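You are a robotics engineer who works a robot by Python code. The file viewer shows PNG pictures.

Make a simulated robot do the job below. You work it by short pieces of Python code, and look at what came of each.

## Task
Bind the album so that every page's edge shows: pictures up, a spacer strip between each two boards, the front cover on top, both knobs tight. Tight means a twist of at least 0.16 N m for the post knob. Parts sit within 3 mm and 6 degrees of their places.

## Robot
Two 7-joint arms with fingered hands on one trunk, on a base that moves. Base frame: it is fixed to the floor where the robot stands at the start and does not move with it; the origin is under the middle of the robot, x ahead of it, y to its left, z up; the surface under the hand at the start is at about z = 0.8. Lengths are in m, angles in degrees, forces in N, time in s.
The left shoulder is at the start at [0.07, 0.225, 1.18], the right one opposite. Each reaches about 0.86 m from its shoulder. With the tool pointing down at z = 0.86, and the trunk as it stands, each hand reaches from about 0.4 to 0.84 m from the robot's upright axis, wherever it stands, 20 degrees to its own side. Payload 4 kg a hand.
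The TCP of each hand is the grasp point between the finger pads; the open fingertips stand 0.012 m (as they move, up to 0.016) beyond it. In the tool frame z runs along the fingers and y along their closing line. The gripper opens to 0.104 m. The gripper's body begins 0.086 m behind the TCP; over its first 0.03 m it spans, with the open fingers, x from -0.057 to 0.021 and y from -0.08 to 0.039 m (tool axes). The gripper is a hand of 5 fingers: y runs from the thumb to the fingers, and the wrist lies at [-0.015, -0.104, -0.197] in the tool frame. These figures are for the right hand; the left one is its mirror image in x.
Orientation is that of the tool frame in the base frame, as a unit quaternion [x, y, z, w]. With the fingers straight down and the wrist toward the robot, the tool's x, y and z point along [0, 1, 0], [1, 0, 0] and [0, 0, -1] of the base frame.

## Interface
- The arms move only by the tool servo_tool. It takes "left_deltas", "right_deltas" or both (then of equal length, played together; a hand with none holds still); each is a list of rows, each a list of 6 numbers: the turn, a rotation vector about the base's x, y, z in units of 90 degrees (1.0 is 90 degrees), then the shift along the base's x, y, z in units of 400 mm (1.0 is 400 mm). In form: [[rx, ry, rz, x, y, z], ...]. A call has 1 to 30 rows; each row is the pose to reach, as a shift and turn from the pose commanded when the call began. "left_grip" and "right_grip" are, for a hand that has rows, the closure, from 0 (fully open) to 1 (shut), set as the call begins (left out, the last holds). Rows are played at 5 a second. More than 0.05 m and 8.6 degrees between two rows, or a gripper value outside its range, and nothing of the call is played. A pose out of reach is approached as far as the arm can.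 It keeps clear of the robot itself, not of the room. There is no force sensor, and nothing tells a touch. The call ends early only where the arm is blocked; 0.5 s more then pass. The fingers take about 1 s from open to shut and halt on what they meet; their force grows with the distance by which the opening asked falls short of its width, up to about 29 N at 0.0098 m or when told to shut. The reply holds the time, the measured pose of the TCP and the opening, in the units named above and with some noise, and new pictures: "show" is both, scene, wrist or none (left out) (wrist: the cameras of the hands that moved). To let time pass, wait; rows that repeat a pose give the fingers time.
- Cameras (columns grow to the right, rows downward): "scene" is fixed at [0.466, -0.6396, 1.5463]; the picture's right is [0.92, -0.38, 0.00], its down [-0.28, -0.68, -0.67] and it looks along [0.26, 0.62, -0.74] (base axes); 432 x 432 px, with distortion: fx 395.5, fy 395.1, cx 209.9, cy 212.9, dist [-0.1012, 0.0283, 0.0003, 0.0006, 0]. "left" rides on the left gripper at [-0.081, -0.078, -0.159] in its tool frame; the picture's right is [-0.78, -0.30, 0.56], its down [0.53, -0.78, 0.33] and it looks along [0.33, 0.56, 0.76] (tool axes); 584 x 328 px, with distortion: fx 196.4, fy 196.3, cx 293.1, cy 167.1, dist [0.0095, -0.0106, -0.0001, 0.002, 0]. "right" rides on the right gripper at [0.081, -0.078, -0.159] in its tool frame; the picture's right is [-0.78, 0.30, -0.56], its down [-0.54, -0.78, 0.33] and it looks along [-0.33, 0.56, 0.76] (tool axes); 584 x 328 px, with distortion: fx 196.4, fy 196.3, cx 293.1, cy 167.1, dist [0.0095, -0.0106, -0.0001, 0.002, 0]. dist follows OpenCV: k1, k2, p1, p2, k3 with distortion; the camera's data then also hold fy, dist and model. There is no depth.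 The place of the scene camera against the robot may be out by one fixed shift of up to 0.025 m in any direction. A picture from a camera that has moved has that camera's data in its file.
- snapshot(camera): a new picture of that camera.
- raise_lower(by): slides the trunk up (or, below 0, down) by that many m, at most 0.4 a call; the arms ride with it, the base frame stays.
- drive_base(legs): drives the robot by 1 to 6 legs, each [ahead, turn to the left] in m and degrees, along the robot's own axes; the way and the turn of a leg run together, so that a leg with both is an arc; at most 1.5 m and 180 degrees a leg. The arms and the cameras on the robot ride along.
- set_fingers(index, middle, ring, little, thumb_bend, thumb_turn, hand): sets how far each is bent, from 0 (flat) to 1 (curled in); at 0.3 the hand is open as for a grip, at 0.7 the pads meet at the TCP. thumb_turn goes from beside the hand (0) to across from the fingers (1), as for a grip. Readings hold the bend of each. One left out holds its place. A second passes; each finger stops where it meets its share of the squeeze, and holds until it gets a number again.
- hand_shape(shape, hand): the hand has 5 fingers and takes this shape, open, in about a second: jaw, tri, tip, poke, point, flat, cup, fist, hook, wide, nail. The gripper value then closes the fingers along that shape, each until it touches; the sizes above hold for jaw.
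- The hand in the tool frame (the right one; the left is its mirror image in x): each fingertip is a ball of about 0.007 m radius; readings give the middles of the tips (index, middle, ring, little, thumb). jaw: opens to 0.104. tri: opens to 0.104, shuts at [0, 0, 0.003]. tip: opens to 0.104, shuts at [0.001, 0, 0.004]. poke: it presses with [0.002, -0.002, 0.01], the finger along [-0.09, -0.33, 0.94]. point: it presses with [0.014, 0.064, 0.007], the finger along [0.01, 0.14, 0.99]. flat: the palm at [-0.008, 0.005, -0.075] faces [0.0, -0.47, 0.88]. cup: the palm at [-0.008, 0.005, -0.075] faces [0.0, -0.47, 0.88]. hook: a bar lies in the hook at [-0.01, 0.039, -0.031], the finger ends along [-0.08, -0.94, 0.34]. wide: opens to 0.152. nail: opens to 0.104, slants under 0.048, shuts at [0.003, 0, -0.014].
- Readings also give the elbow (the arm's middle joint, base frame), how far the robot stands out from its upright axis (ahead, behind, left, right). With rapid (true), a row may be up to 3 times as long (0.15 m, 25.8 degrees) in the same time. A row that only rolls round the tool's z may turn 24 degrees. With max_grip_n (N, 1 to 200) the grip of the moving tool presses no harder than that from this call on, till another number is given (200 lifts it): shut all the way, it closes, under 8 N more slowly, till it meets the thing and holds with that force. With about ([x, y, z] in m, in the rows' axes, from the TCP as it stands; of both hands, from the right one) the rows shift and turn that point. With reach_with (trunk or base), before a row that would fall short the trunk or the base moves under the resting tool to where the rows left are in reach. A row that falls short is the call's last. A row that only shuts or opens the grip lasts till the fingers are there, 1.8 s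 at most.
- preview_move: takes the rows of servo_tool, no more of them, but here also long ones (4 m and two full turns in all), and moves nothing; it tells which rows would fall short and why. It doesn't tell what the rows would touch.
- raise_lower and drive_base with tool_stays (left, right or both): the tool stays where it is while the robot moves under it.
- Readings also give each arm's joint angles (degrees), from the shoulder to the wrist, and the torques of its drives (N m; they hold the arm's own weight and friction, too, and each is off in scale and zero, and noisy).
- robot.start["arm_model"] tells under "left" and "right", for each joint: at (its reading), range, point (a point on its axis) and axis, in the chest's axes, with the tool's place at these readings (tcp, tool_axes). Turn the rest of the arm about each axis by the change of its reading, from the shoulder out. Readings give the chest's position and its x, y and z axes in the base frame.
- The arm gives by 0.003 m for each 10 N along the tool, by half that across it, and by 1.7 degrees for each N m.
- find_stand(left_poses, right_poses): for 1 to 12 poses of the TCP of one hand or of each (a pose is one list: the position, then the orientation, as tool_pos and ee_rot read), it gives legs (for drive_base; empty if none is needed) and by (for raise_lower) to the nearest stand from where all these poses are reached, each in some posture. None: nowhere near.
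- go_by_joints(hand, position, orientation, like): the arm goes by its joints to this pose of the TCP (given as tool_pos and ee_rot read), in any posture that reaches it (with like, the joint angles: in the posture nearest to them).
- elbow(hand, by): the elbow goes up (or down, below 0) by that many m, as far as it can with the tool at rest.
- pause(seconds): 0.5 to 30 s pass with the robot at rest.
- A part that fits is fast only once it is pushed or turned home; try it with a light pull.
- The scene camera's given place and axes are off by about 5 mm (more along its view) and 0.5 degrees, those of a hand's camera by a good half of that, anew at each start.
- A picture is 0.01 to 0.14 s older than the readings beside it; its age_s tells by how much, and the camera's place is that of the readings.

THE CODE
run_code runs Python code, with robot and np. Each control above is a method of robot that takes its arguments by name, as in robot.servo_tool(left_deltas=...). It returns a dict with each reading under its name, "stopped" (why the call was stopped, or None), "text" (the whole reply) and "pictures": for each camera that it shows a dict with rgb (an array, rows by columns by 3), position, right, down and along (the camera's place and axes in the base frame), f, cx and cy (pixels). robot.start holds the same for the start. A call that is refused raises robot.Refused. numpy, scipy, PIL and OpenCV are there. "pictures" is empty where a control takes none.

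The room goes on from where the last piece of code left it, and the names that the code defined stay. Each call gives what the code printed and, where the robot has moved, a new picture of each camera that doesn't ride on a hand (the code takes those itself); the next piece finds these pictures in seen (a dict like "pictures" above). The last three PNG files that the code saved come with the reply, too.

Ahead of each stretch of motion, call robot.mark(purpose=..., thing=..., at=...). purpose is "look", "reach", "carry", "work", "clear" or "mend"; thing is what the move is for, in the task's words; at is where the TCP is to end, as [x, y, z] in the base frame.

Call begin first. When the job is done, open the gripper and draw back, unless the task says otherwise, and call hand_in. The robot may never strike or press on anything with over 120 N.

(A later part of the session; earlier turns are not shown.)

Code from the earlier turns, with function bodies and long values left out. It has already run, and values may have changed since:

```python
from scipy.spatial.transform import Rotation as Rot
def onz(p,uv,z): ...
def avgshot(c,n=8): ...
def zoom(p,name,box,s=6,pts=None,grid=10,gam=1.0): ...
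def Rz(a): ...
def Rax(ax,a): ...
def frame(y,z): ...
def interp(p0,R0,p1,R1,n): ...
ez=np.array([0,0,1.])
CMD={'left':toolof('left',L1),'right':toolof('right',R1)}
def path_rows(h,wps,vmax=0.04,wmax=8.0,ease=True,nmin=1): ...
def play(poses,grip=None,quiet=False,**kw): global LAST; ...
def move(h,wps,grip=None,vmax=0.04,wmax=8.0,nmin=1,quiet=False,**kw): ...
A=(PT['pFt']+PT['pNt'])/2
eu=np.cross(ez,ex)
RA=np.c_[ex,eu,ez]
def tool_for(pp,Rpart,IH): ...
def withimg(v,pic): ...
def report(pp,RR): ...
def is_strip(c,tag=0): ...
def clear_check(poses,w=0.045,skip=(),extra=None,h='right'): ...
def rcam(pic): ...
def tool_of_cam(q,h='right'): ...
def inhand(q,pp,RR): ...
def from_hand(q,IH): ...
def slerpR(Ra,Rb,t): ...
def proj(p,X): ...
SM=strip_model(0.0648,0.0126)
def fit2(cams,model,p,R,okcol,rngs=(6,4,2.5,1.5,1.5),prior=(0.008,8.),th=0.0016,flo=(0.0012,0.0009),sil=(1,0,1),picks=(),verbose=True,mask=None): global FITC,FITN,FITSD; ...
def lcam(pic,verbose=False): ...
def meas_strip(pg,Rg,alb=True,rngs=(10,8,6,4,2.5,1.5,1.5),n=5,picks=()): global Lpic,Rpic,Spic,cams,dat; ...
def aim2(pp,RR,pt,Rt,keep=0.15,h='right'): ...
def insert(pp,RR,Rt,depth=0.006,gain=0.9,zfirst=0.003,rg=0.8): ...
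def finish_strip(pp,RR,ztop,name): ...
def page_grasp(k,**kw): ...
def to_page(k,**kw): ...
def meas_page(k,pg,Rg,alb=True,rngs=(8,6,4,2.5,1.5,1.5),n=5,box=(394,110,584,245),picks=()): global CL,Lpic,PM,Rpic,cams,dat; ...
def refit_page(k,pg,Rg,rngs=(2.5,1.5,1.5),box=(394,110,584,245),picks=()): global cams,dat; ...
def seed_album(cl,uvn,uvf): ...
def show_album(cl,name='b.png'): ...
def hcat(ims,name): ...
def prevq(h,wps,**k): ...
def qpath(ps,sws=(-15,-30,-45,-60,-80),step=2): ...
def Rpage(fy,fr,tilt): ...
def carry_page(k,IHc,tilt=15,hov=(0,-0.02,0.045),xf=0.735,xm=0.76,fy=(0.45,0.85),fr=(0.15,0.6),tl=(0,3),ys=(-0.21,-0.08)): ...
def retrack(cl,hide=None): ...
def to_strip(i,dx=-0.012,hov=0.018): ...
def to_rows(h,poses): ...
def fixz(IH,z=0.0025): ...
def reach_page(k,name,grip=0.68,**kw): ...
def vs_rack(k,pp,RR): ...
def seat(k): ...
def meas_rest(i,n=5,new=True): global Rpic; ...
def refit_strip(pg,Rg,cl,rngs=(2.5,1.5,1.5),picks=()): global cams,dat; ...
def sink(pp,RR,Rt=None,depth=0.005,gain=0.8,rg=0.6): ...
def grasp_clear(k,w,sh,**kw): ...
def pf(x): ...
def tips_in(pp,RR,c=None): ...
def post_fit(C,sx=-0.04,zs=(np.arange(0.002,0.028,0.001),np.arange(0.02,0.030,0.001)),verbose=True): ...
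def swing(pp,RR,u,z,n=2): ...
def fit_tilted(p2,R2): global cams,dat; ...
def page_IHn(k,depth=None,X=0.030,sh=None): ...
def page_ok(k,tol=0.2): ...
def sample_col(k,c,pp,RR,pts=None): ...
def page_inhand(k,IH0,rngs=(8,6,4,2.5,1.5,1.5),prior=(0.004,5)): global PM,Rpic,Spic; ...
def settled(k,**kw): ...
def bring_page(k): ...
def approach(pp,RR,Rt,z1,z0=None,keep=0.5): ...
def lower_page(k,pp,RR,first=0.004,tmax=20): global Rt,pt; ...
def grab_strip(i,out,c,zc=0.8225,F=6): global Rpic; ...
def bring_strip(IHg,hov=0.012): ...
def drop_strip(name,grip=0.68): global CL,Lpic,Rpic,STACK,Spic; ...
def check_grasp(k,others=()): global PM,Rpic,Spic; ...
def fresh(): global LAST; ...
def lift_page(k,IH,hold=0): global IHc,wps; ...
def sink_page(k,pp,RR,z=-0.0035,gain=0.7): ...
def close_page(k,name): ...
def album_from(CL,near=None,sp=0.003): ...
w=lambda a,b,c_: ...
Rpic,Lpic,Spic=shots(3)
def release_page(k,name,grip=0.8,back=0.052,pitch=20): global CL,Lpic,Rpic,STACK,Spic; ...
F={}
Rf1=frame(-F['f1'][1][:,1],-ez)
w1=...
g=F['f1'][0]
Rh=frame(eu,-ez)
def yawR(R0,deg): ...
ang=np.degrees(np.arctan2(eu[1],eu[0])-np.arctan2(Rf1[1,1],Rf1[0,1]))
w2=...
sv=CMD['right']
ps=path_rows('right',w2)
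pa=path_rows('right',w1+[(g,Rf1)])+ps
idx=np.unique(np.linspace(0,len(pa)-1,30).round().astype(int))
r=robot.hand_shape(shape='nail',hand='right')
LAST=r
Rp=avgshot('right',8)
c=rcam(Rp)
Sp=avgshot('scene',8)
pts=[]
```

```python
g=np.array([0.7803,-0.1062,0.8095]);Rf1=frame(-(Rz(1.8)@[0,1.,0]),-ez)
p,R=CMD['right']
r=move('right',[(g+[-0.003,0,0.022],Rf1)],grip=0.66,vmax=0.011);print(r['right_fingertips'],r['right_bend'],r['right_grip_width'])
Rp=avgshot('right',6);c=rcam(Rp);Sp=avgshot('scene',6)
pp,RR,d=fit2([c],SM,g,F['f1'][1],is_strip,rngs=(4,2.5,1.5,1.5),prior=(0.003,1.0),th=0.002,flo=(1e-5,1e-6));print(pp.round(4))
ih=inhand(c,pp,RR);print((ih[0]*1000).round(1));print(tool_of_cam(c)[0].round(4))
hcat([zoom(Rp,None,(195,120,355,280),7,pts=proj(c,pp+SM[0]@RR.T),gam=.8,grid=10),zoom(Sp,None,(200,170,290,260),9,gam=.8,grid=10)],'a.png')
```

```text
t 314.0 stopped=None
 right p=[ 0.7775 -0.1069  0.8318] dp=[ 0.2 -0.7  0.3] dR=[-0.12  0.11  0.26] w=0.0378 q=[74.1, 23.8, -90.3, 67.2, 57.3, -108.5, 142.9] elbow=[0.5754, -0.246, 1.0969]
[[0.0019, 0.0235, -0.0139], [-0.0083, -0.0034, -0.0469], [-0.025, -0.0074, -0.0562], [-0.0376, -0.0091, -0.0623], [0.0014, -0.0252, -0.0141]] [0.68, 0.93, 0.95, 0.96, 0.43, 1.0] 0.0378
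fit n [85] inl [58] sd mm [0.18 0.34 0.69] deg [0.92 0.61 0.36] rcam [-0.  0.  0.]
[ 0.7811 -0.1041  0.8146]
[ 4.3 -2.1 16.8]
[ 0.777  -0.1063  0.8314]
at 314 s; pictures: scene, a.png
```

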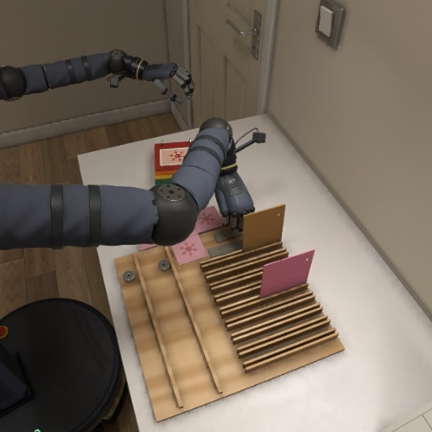

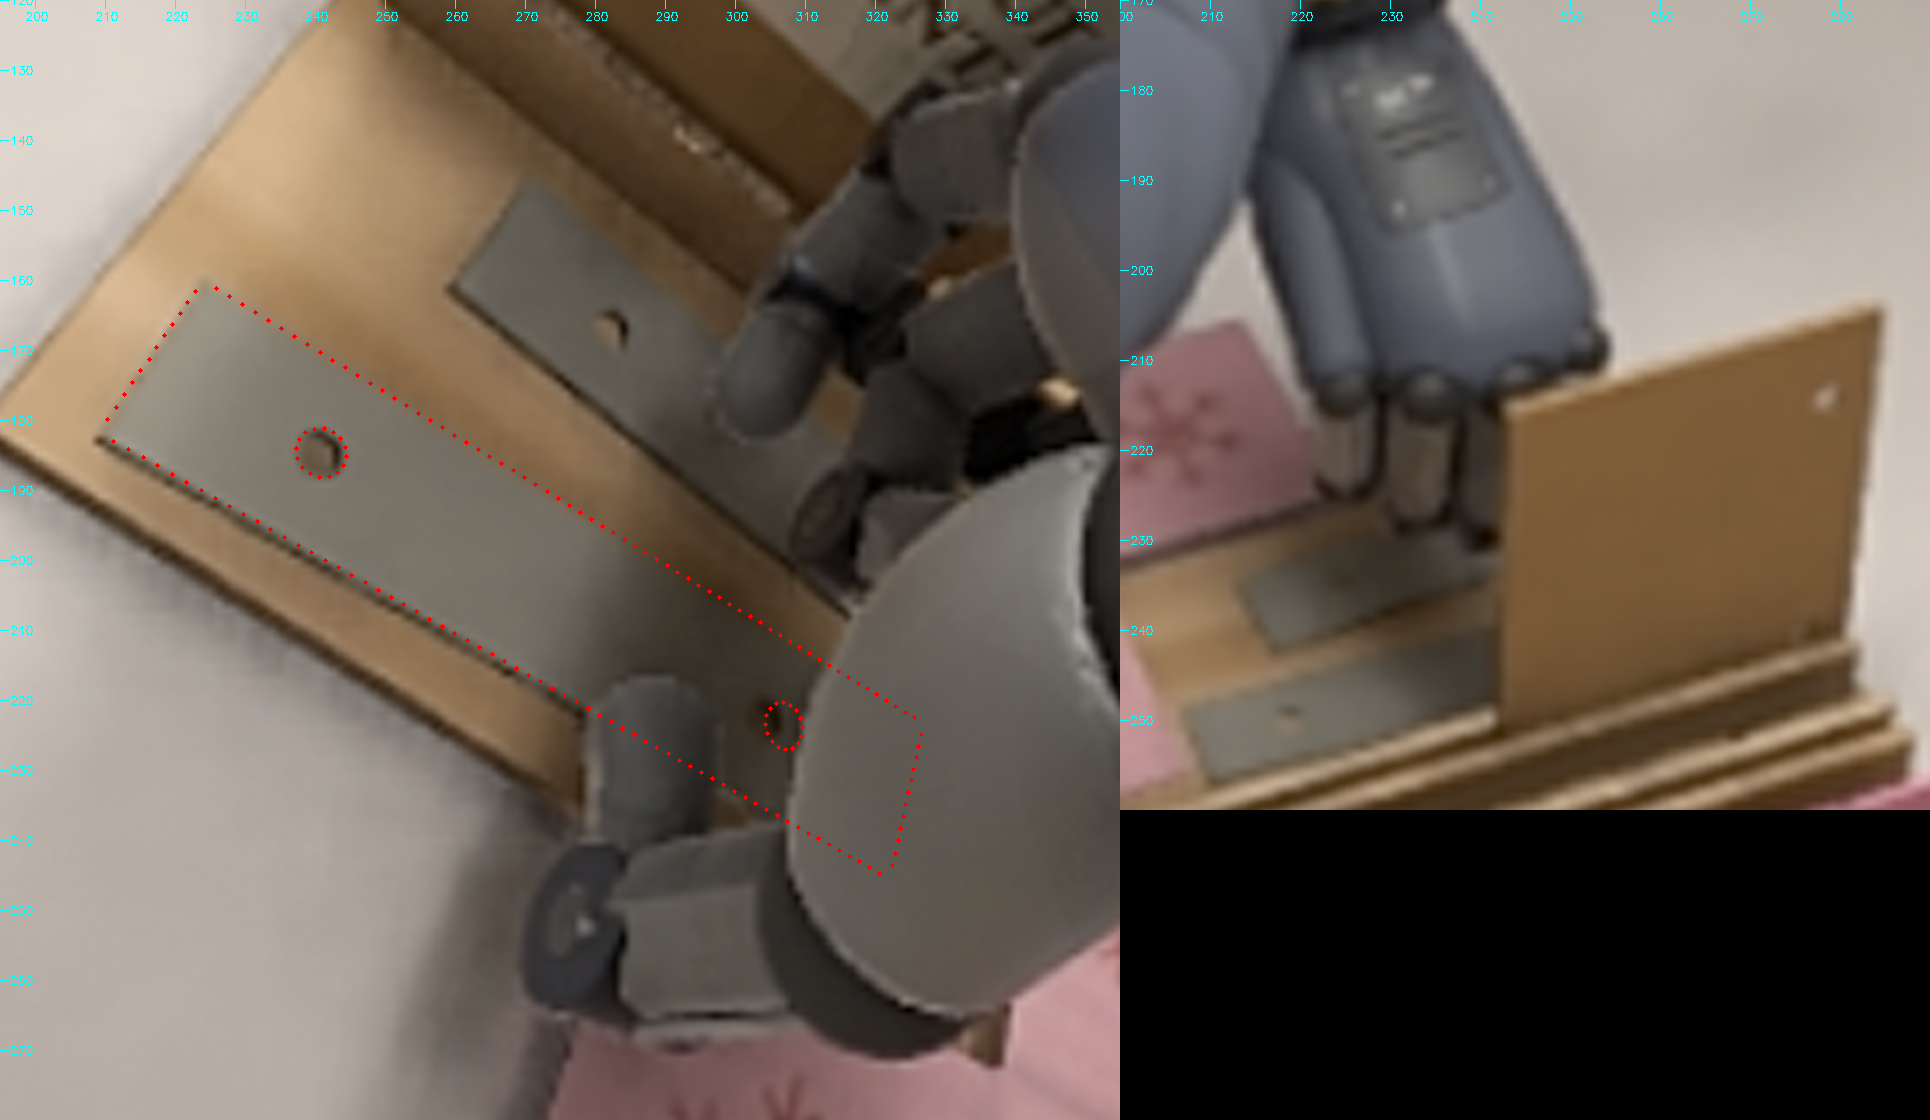

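```python
print(onz(c,(240.6,184.6),0.8097),onz(c,(305.2,222.8),0.8097))
t=np.array([0.7803-0.0017,-0.1064-0.0008,0.8065])
r=move('right',[(t,Rf1)],grip=0.70,vmax=0.009);print(r['right_fingertips'],r['right_bend'],r['right_grip_width'],r['right_joint torques'])
Rp=avgshot('right',6);c=rcam(Rp);tp,tR=tool_of_cam(c);tips=tp+np.array(r['right_fingertips'])@tR.T;print(tips[[0,4]].round(4))
zoom(Rp,'a.png',(205,135,355,285),10,pts=proj(c,np.vstack([F['f1'][0]+SM[0]@F['f1'][1].T,tips[[0,4]]])),gam=.7,grid=10)
```

```text
[[ 0.8208 -0.1048  0.8097]] [[ 0.7394 -0.1073  0.8097]]
t 315.2 stopped=None
 right p=[ 0.7787 -0.1073  0.8047] dp=[ 0.1 -0.1 -1.8] dR=[-0.12  0.11  0.26] w=0.0309 q=[72.4, 22.6, -92.0, 64.3, 57.0, -105.2, 143.0] elbow=[0.5719, -0.2355, 1.0862]
[[0.0023, 0.0229, -0.0137], [-0.0083, -0.0034, -0.0469], [-0.025, -0.0067, -0.0548], [-0.0359, -0.009, -0.0619], [0.0015, -0.0234, -0.0152]] [0.7, 0.93, 0.95, 0.96, 0.5, 1.0] 0.0309 [19.05, 0.38, 5.77, 0.75, -0.5, -0.72, 0.09]
[[ 0.7794 -0.1302  0.8202]
 [ 0.777  -0.084   0.8216]]
at 315 s; pictures: scene, a.png
```

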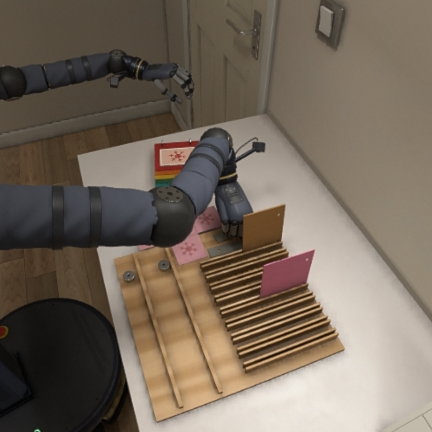

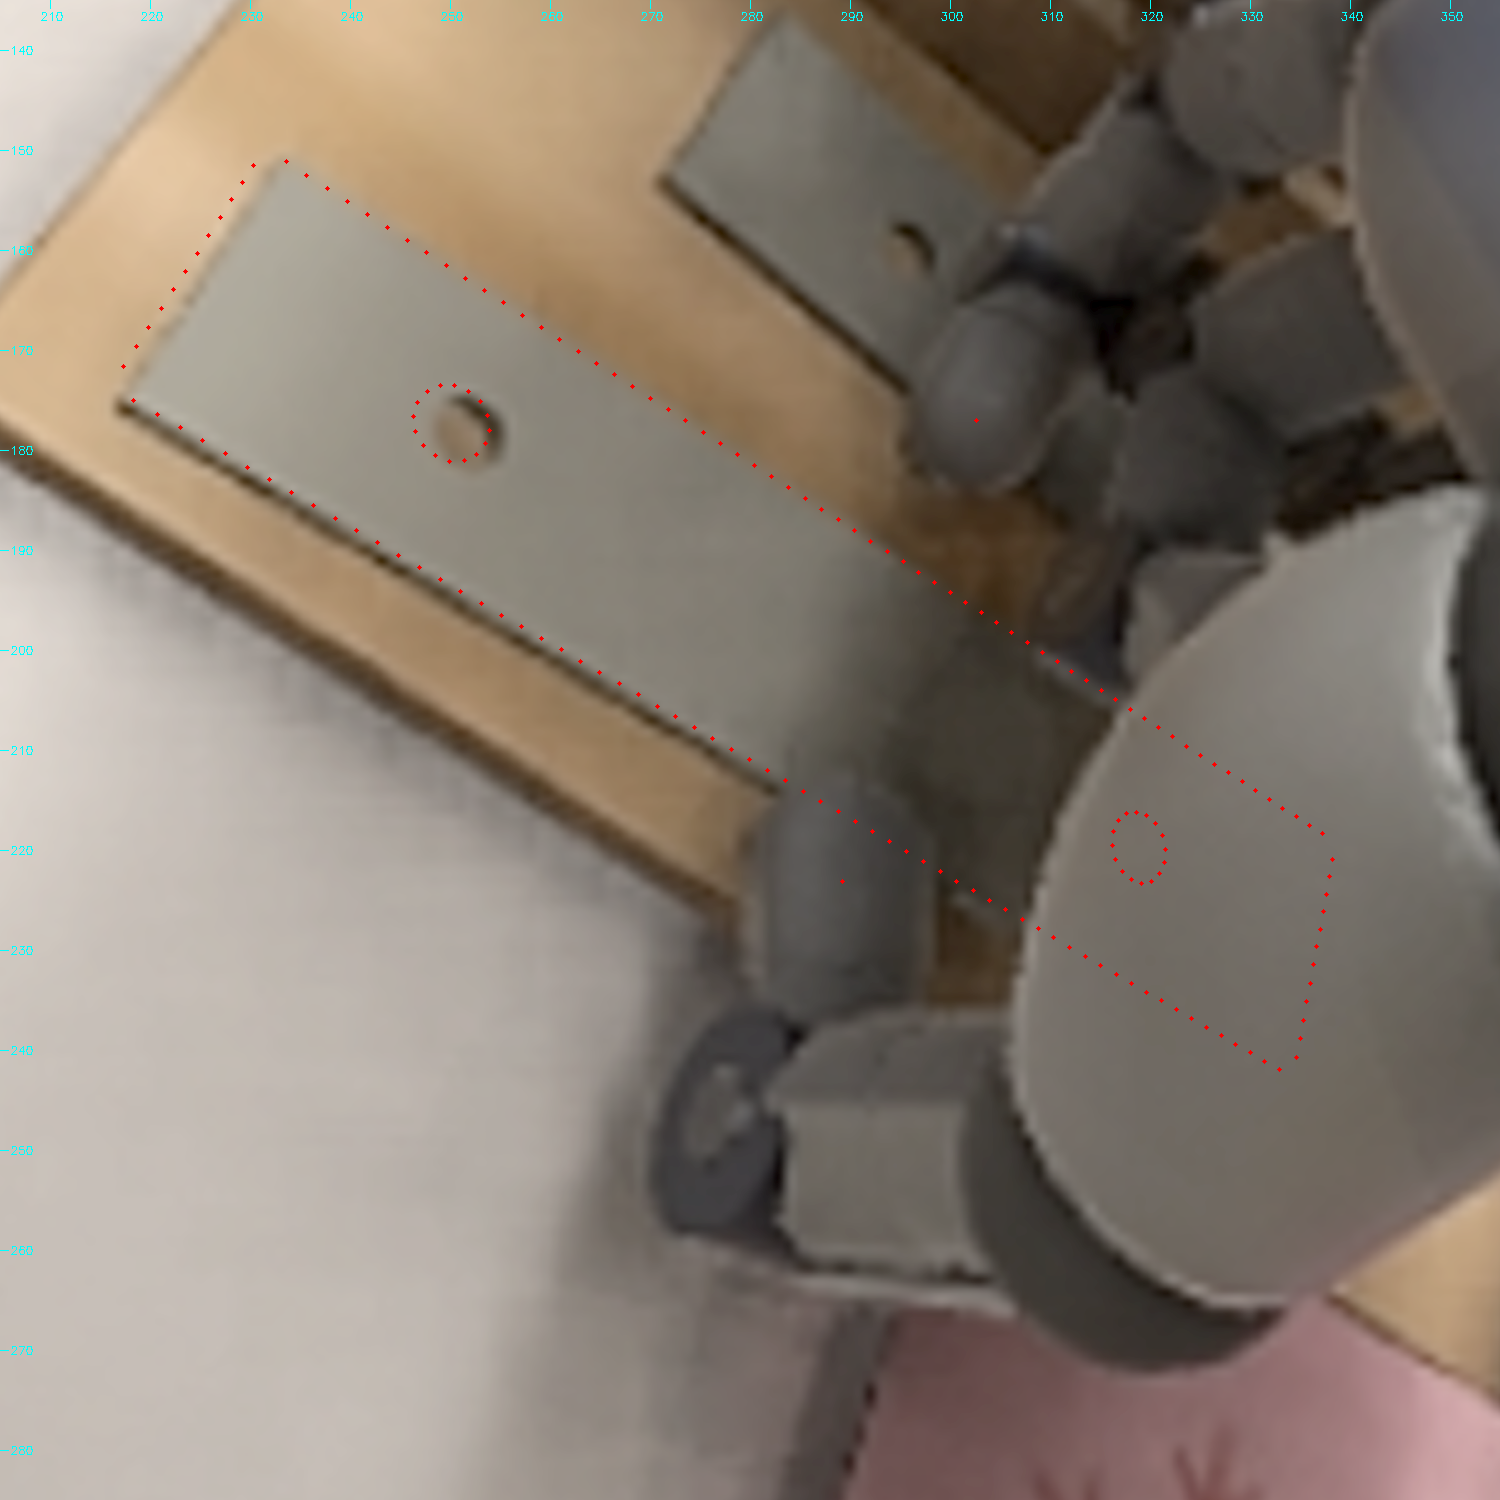

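```python
t=np.array([0.7786,-0.1076,0.7995])
r=move('right',[(t,Rf1)],vmax=0.004);print(r['right_fingertips'],r['right_bend'],r['right_grip_width'],r['right_joint torques'])
Rp=avgshot('right',6);c=rcam(Rp);tp,tR=tool_of_cam(c);tips=tp+np.array(r['right_fingertips'])@tR.T;print(tp.round(4),tips[[0,4]].round(4))
zoom(Rp,'a.png',(205,135,355,285),8,pts=proj(c,np.vstack([F['f1'][0]+SM[0]@F['f1'][1].T,tips[[0,4]]])),gam=.7,grid=10)
```

```text
t 316.2 stopped=None
 right p=[ 0.779  -0.1074  0.8002] dp=[0.4 0.2 0.7] dR=[-0.35  0.11  0.15] w=0.0311 q=[72.0, 22.0, -92.1, 63.0, 56.5, -104.7, 142.8] elbow=[0.5716, -0.236, 1.0831]
[[0.0024, 0.0218, -0.0148], [-0.0083, -0.0034, -0.0469], [-0.025, -0.0067, -0.0548], [-0.0359, -0.009, -0.0619], [0.0015, -0.0234, -0.0152]] [0.7, 0.93, 0.95, 0.96, 0.5, 1.0] 0.0311 [16.89, 0.61, 4.84, 0.24, -0.22, -0.19, -0.02]
[ 0.7789 -0.107   0.8006] [[ 0.782  -0.1287  0.8155]
 [ 0.7797 -0.0835  0.8157]]
at 316 s; pictures: scene, a.png
```

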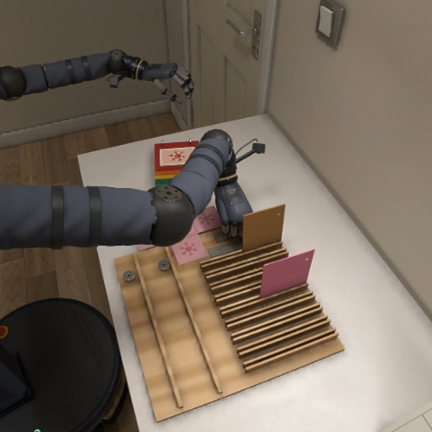

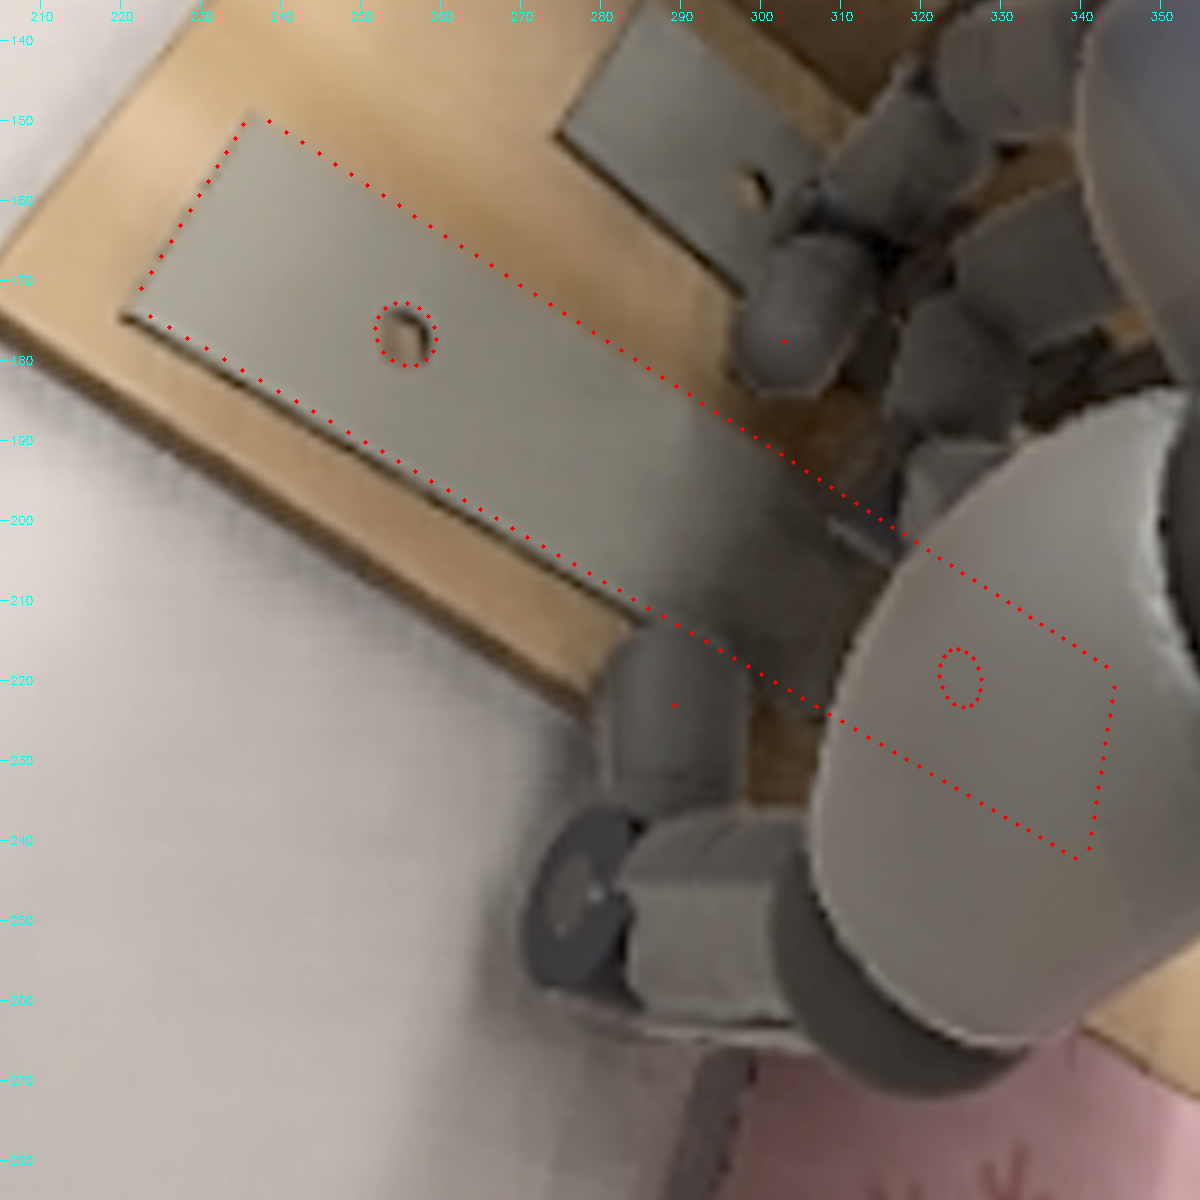

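```python
robot.mark(purpose='carry',thing='spacer strip 8',at=A.tolist())
r=play({'right':[CMD['right']]},{'right':1.0},max_grip_n=5);print(r['right_fingertips'],r['right_bend'],r['right_grip_width'],r['right_joint torques'])
Rp=avgshot('right',6);c=rcam(Rp);tp,tR=tool_of_cam(c);tips=tp+np.array(r['right_fingertips'])@tR.T;print(tp.round(4),tips[[0,4]].round(4))
zoom(Rp,'a.png',(205,135,355,285),8,pts=proj(c,np.vstack([F['f1'][0]+SM[0]@F['f1'][1].T,tips[[0,4]]])),gam=.7,grid=10)
```

```text
t 317.2 stopped=None
 right p=[ 0.7798 -0.1081  0.8004] dp=[ 1.2 -0.5  0.9] dR=[-0.23 -0.    0.15] w=0.0232 q=[72.0, 22.1, -92.1, 63.0, 56.5, -104.6, 142.8] elbow=[0.5716, -0.236, 1.0831]
[[0.0029, 0.0174, -0.014], [-0.009, -0.0044, -0.0485], [-0.0249, -0.0075, -0.0564], [-0.0365, -0.0078, -0.0621], [0.0023, -0.0203, -0.0151]] [0.72, 0.93, 0.95, 0.96, 0.5, 1.0] 0.0232 [16.52, -0.44, 5.15, 0.38, -0.17, -0.15, 0.04]
[ 0.779  -0.1078  0.8003] [[ 0.7824 -0.1251  0.8144]
 [ 0.7806 -0.0874  0.8154]]
at 317 s; pictures: scene, a.png
```

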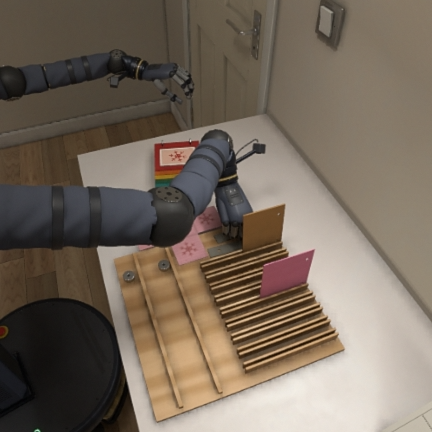

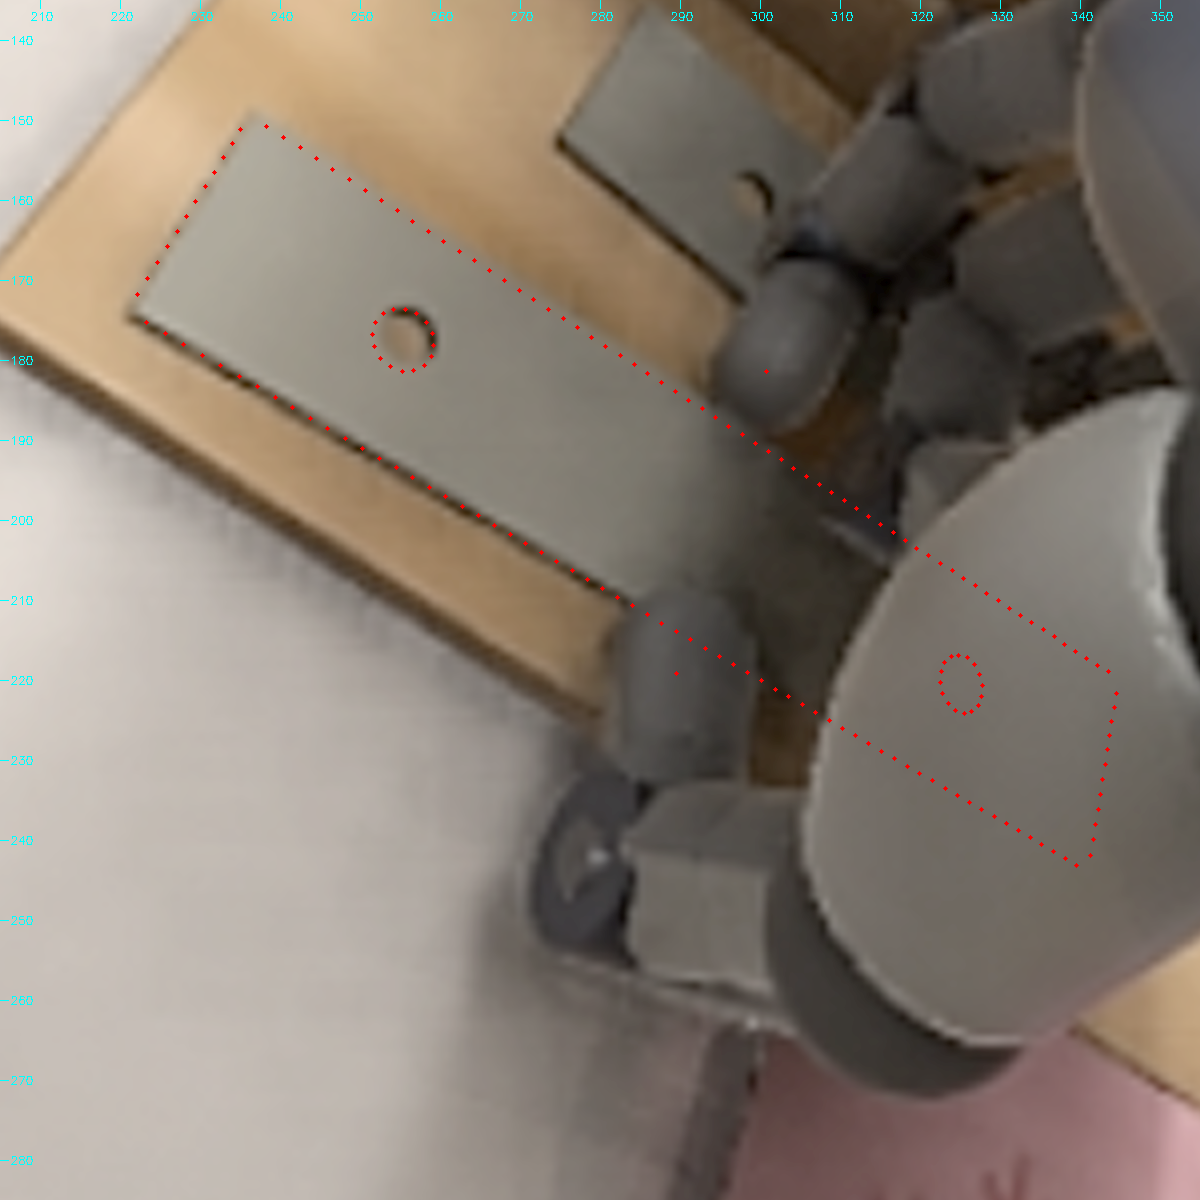

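```python
p,R=CMD['right']
r=play({'right':[(p+[0,0,z],R) for z in(0.004,0.011,0.018)]});print(r['right_fingertips'],r['right_bend'],r['right_grip_width'])
Rp=avgshot('right',6);c=rcam(Rp);Sp=avgshot('scene',6)
IHg=(np.array([0.0015,-0.0014,-0.0095]),np.diag([1.,-1,-1]))
pp,RR,d=fit2([c],SM,*from_hand(c,IHg),is_strip,rngs=(8,6,4,2.5,1.5,1.5),prior=(0.003,4),th=0.002,flo=(1e-5,1e-6));IH=inhand(c,pp,RR)
print(pp.round(4),(IH[0]*1000).round(1),np.degrees(Rot.from_matrix(IHg[1].T@IH[1]).as_rotvec()).round(1))
hcat([zoom(Rp,None,(205,135,355,285),7,pts=proj(c,pp+SM[0]@RR.T),gam=.7,grid=10),zoom(Sp,None,(200,180,290,270),9,gam=.8,grid=10)],'a.png')
```

```text
t 318.3 stopped=None
 right p=[ 0.7795 -0.1061  0.8174] dp=[ 0.9  1.5 -0.1] dR=[-0.11 -0.    0.26] w=0.0208 q=[73.2, 22.9, -91.1, 65.2, 57.0, -106.7, 142.8] elbow=[0.5721, -0.2387, 1.0873]
[[0.0034, 0.017, -0.0129], [-0.0086, -0.0028, -0.0565], [-0.0249, -0.006, -0.0637], [-0.0355, -0.0065, -0.0688], [0.0022, -0.018, -0.0151]] [0.72, 0.99, 1.0, 1.0, 0.5, 1.0] 0.0208
fit n [88] inl [84] sd mm [0.26 0.84 1.7 ] deg [1.61 1.95 0.96] rcam [ 0.  0. -0.]
[ 0.7785 -0.1067  0.823 ] [ 1.1  0.8 -6.7] [-0.8  3.   0.3]
at 318 s; pictures: scene, a.png
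```

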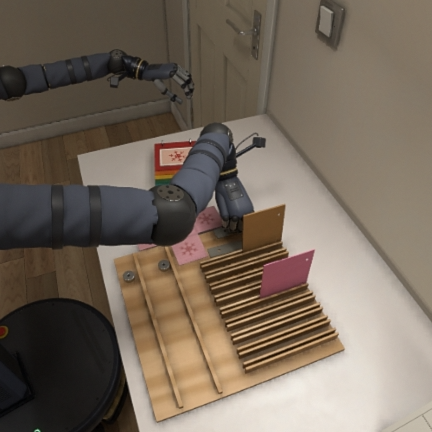

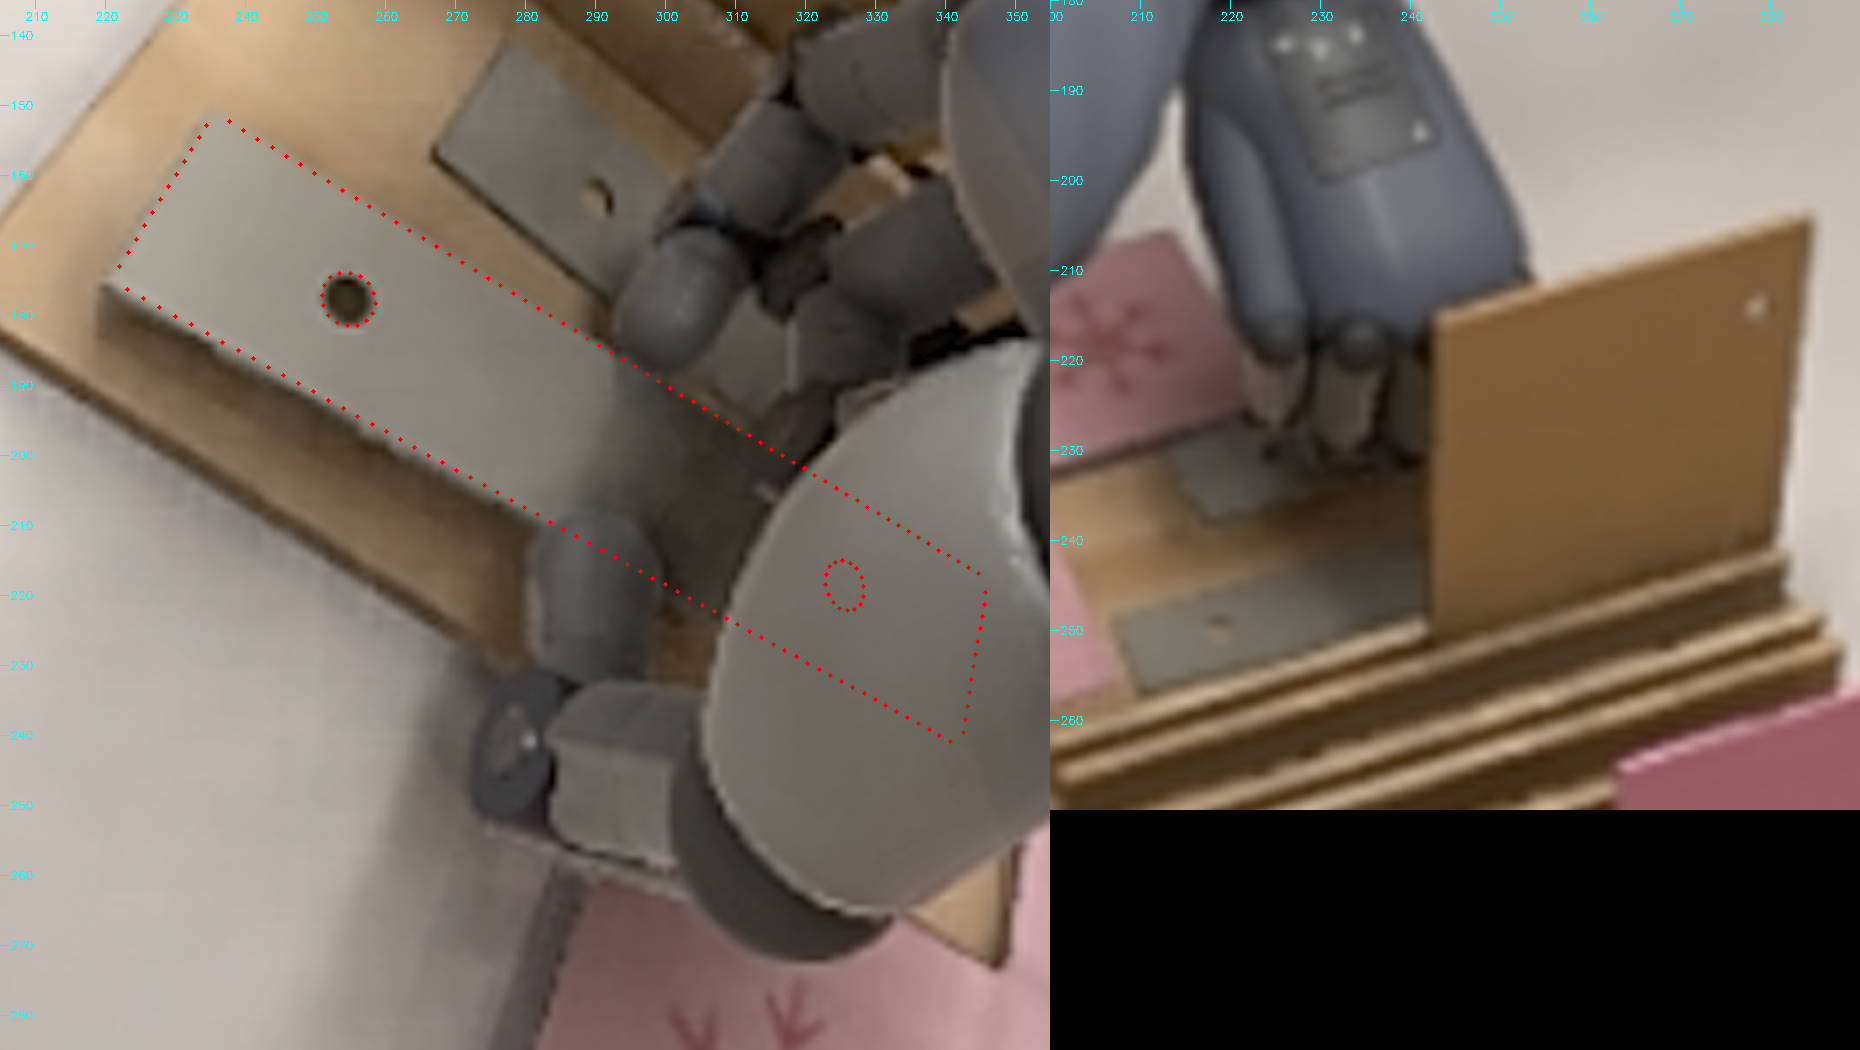

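```python
def carry_flat(IH,hov=0.012):
    IHg=(IH[0],IH[1]@Rz(180))
    ph,Rh=tool_for(A+[0,0,hov],RA,IHg);p,R=CMD['right']
    ang=np.degrees(np.arctan2(Rh[1,1],Rh[0,1])-np.arctan2(R[1,1],R[0,1]));Re=Rz(-ang)@Rh
    Y=lambda f:Rz(ang*f)@slerpR(R,Re,f)
    w2=[(p+[0,0.006,0.018],R),(p+[-0.01,0.07,0.05],Y(0.09)),(np.array([0.74,0.04,0.885]),Y(0.4)),(np.array([0.728,0.13,0.885]),Y(0.8)),(ph+[-0.008,-0.03,0.022],Rh),(ph,Rh)]
    ps=path_rows('right',w2)
    ex_=np.array([[*(IHg[0]+IHg[1]@[x,y,-0.001]),0.0015] for x in np.linspace(-0.065,0.065,7) for y in(-0.0125,0.0125)])
    clear_check(ps,0,extra=ex_);print(round(ang),len(ps),robot.preview_move(right_deltas=to_rows('right',ps))['text'].split('\n')[0])
    return ps
IH=fixz(IH,-0.0085);IH=(IH[0],np.diag([1.,-1,-1])@Rot.from_rotvec(np.radians([-2,1,0.3])).as_matrix());print(IH[0])
ps=carry_flat(IH)
```

```text
[ 0.002  -0.0002 -0.0085]
clear {'table': (0.037, 0), 'pNt': (0.015, 22), 'pFt': (0.013, 22), 'card1': (0.026, 0), 'layer4': (0.037, 22), 'layer5': (0.033, 22), 'layer6': (0.029, 22), 'layer7': (0.025, 22)}
161 23 every row is in reach
at 318 s; pictures: scene
```

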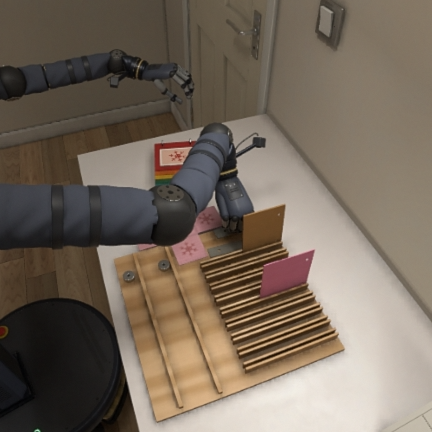

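```python
r=play({'right':ps});print(r['right_fingertips'],r['right_grip_width'])
pp,RR=meas_strip(A+[0,0,0.012],RA,alb=False)
```

```text
t 323.4 stopped=None
 right p=[0.7434 0.2384 0.8501] dp=[-0.4 -0.3 -1. ] dR=[0.01 0.09 0.27] w=0.0207 q=[77.7, 2.8, -93.1, 52.6, 91.7, -45.6, -14.3] elbow=[0.5731, -0.1222, 1.1079]
[[0.0034, 0.017, -0.0129], [-0.0086, -0.0028, -0.0565], [-0.0251, -0.0061, -0.0644], [-0.0375, -0.0056, -0.0694], [0.0022, -0.018, -0.0151]] 0.0207
fit n [100, 94, 56] inl [77, 88, 40] sd mm [0.24 0.42 0.36] deg [0.55 0.28 0.2 ] rcam [ 0.1 -0.5  0.4]
near hole [ 0.66 -2.04  8.56] far hole [ 0.54 -0.89 12.88] rot deg (about ex,u,z) [-3.89 -3.13  0.72]
at 323 s; pictures: scene, a.png
```

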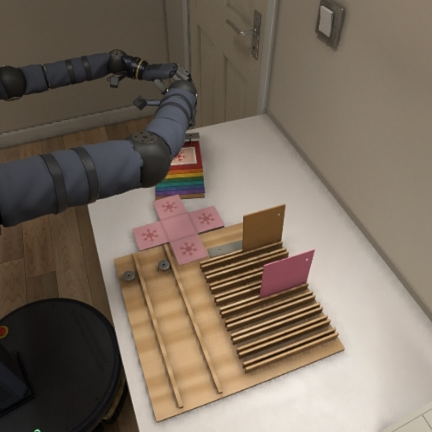

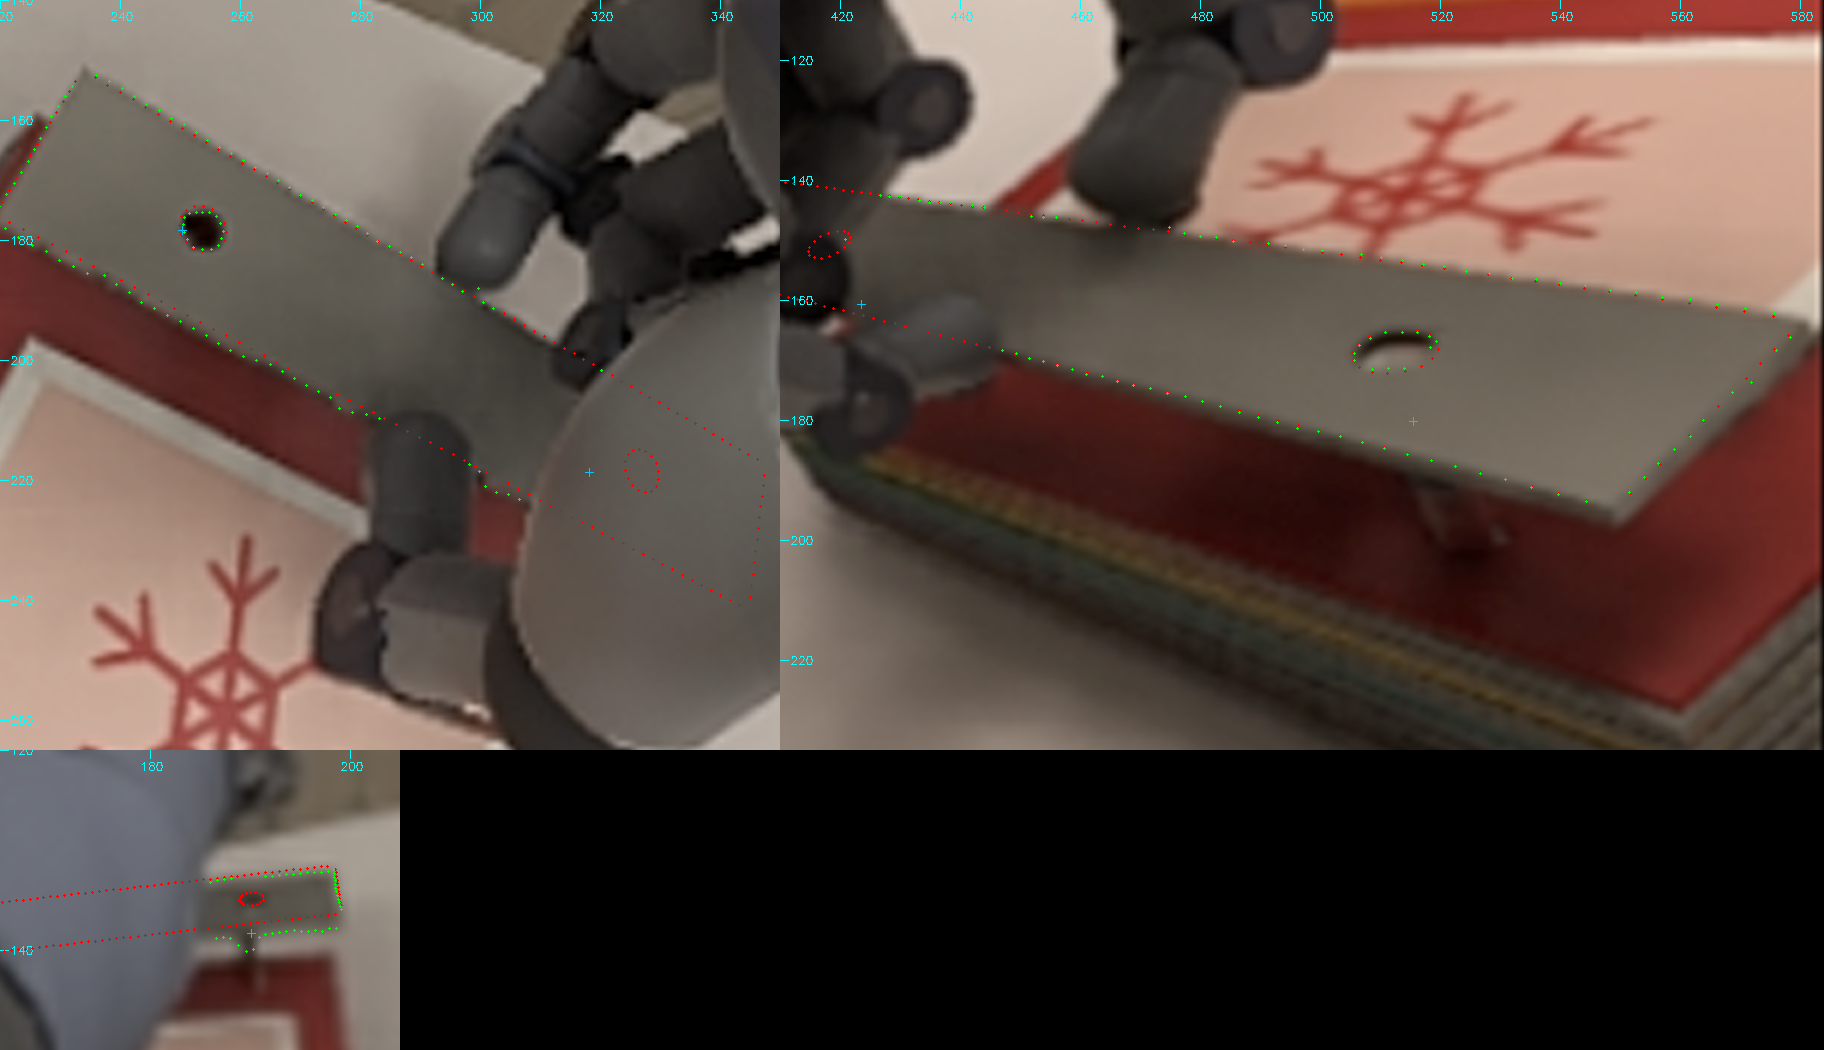

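```python
cl=lcam(Lpic)
for dz,ru in((0,0),(-0.001,1.5),(-0.002,3)):
    p_,R_,d=fit2([rcam(Rpic),cl,withimg('S',Spic)],SM,pp+[0,0,dz]-0.001*eu*(dz!=0),Rax(eu,ru)@RR,is_strip,rngs=(2.5,1.5,1.5,1.5),th=0.002,flo=(0.0012,0.0007),prior=(0.004,3.));report(p_,R_)
```

```text
fit n [101, 93, 56] inl [79, 88, 36] sd mm [0.23 0.41 0.36] deg [0.54 0.28 0.2 ] rcam [ 0.1 -0.5  0.4]
near hole [ 0.67 -2.06  8.54] far hole [ 0.54 -0.88 12.91] rot deg (about ex,u,z) [-3.9  -3.16  0.74]
fit n [101, 93, 56] inl [79, 87, 39] sd mm [0.23 0.41 0.36] deg [0.54 0.28 0.2 ] rcam [ 0.1 -0.4  0.4]
near hole [ 0.68 -2.07  8.54] far hole [ 0.55 -0.9  12.87] rot deg (about ex,u,z) [-3.89 -3.13  0.73]
fit n [101, 94, 56] inl [81, 89, 41] sd mm [0.23 0.41 0.36] deg [0.53 0.29 0.2 ] rcam [ 0.1 -0.4  0.4]
near hole [ 0.68 -2.08  8.52] far hole [ 0.56 -0.92 12.84] rot deg (about ex,u,z) [-3.9  -3.12  0.72]
at 323 s; pictures: none, as the robot has not moved
```

```python
Rt=slerpR(RR,RA,0.85)
b=aim2(pp,RR,A+[0,0,0.0045],Rt,keep=0.2);p,R=CMD['right'];a=(b[0]+[0,0,0.0035],b[1])
r=play({'right':interp(p,R,*a,2)+[b]});print(r['right_fingertips'])
pp,RR=meas_strip(A+[0,0,0.0045],RA,alb=False)
```

```text
servo err [-0.  -0.8 -1.5]
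t 324.2 stopped=None
 right p=[0.7432 0.2405 0.8433] dp=[-0.3  0.4 -0.4] dR=[0.02 0.11 0.2 ] w=0.0207 q=[75.1, 4.1, -90.7, 52.5, 93.4, -43.1, -16.8] elbow=[0.5715, -0.1304, 1.098]
[[0.0034, 0.017, -0.0129], [-0.0086, -0.0028, -0.0565], [-0.0251, -0.0061, -0.0644], [-0.0375, -0.0056, -0.0694], [0.0022, -0.018, -0.0151]]
fit n [102, 99, 38] inl [69, 84, 38] sd mm [0.24 0.39 0.34] deg [0.55 0.25 0.18] rcam [-0.2 -0.5  0.4]
near hole [-0.67 -0.55  1.83] far hole [-0.68 -0.33  2.88] rot deg (about ex,u,z) [-0.95 -0.75  0.15]
at 324 s; pictures: scene, a.png
```

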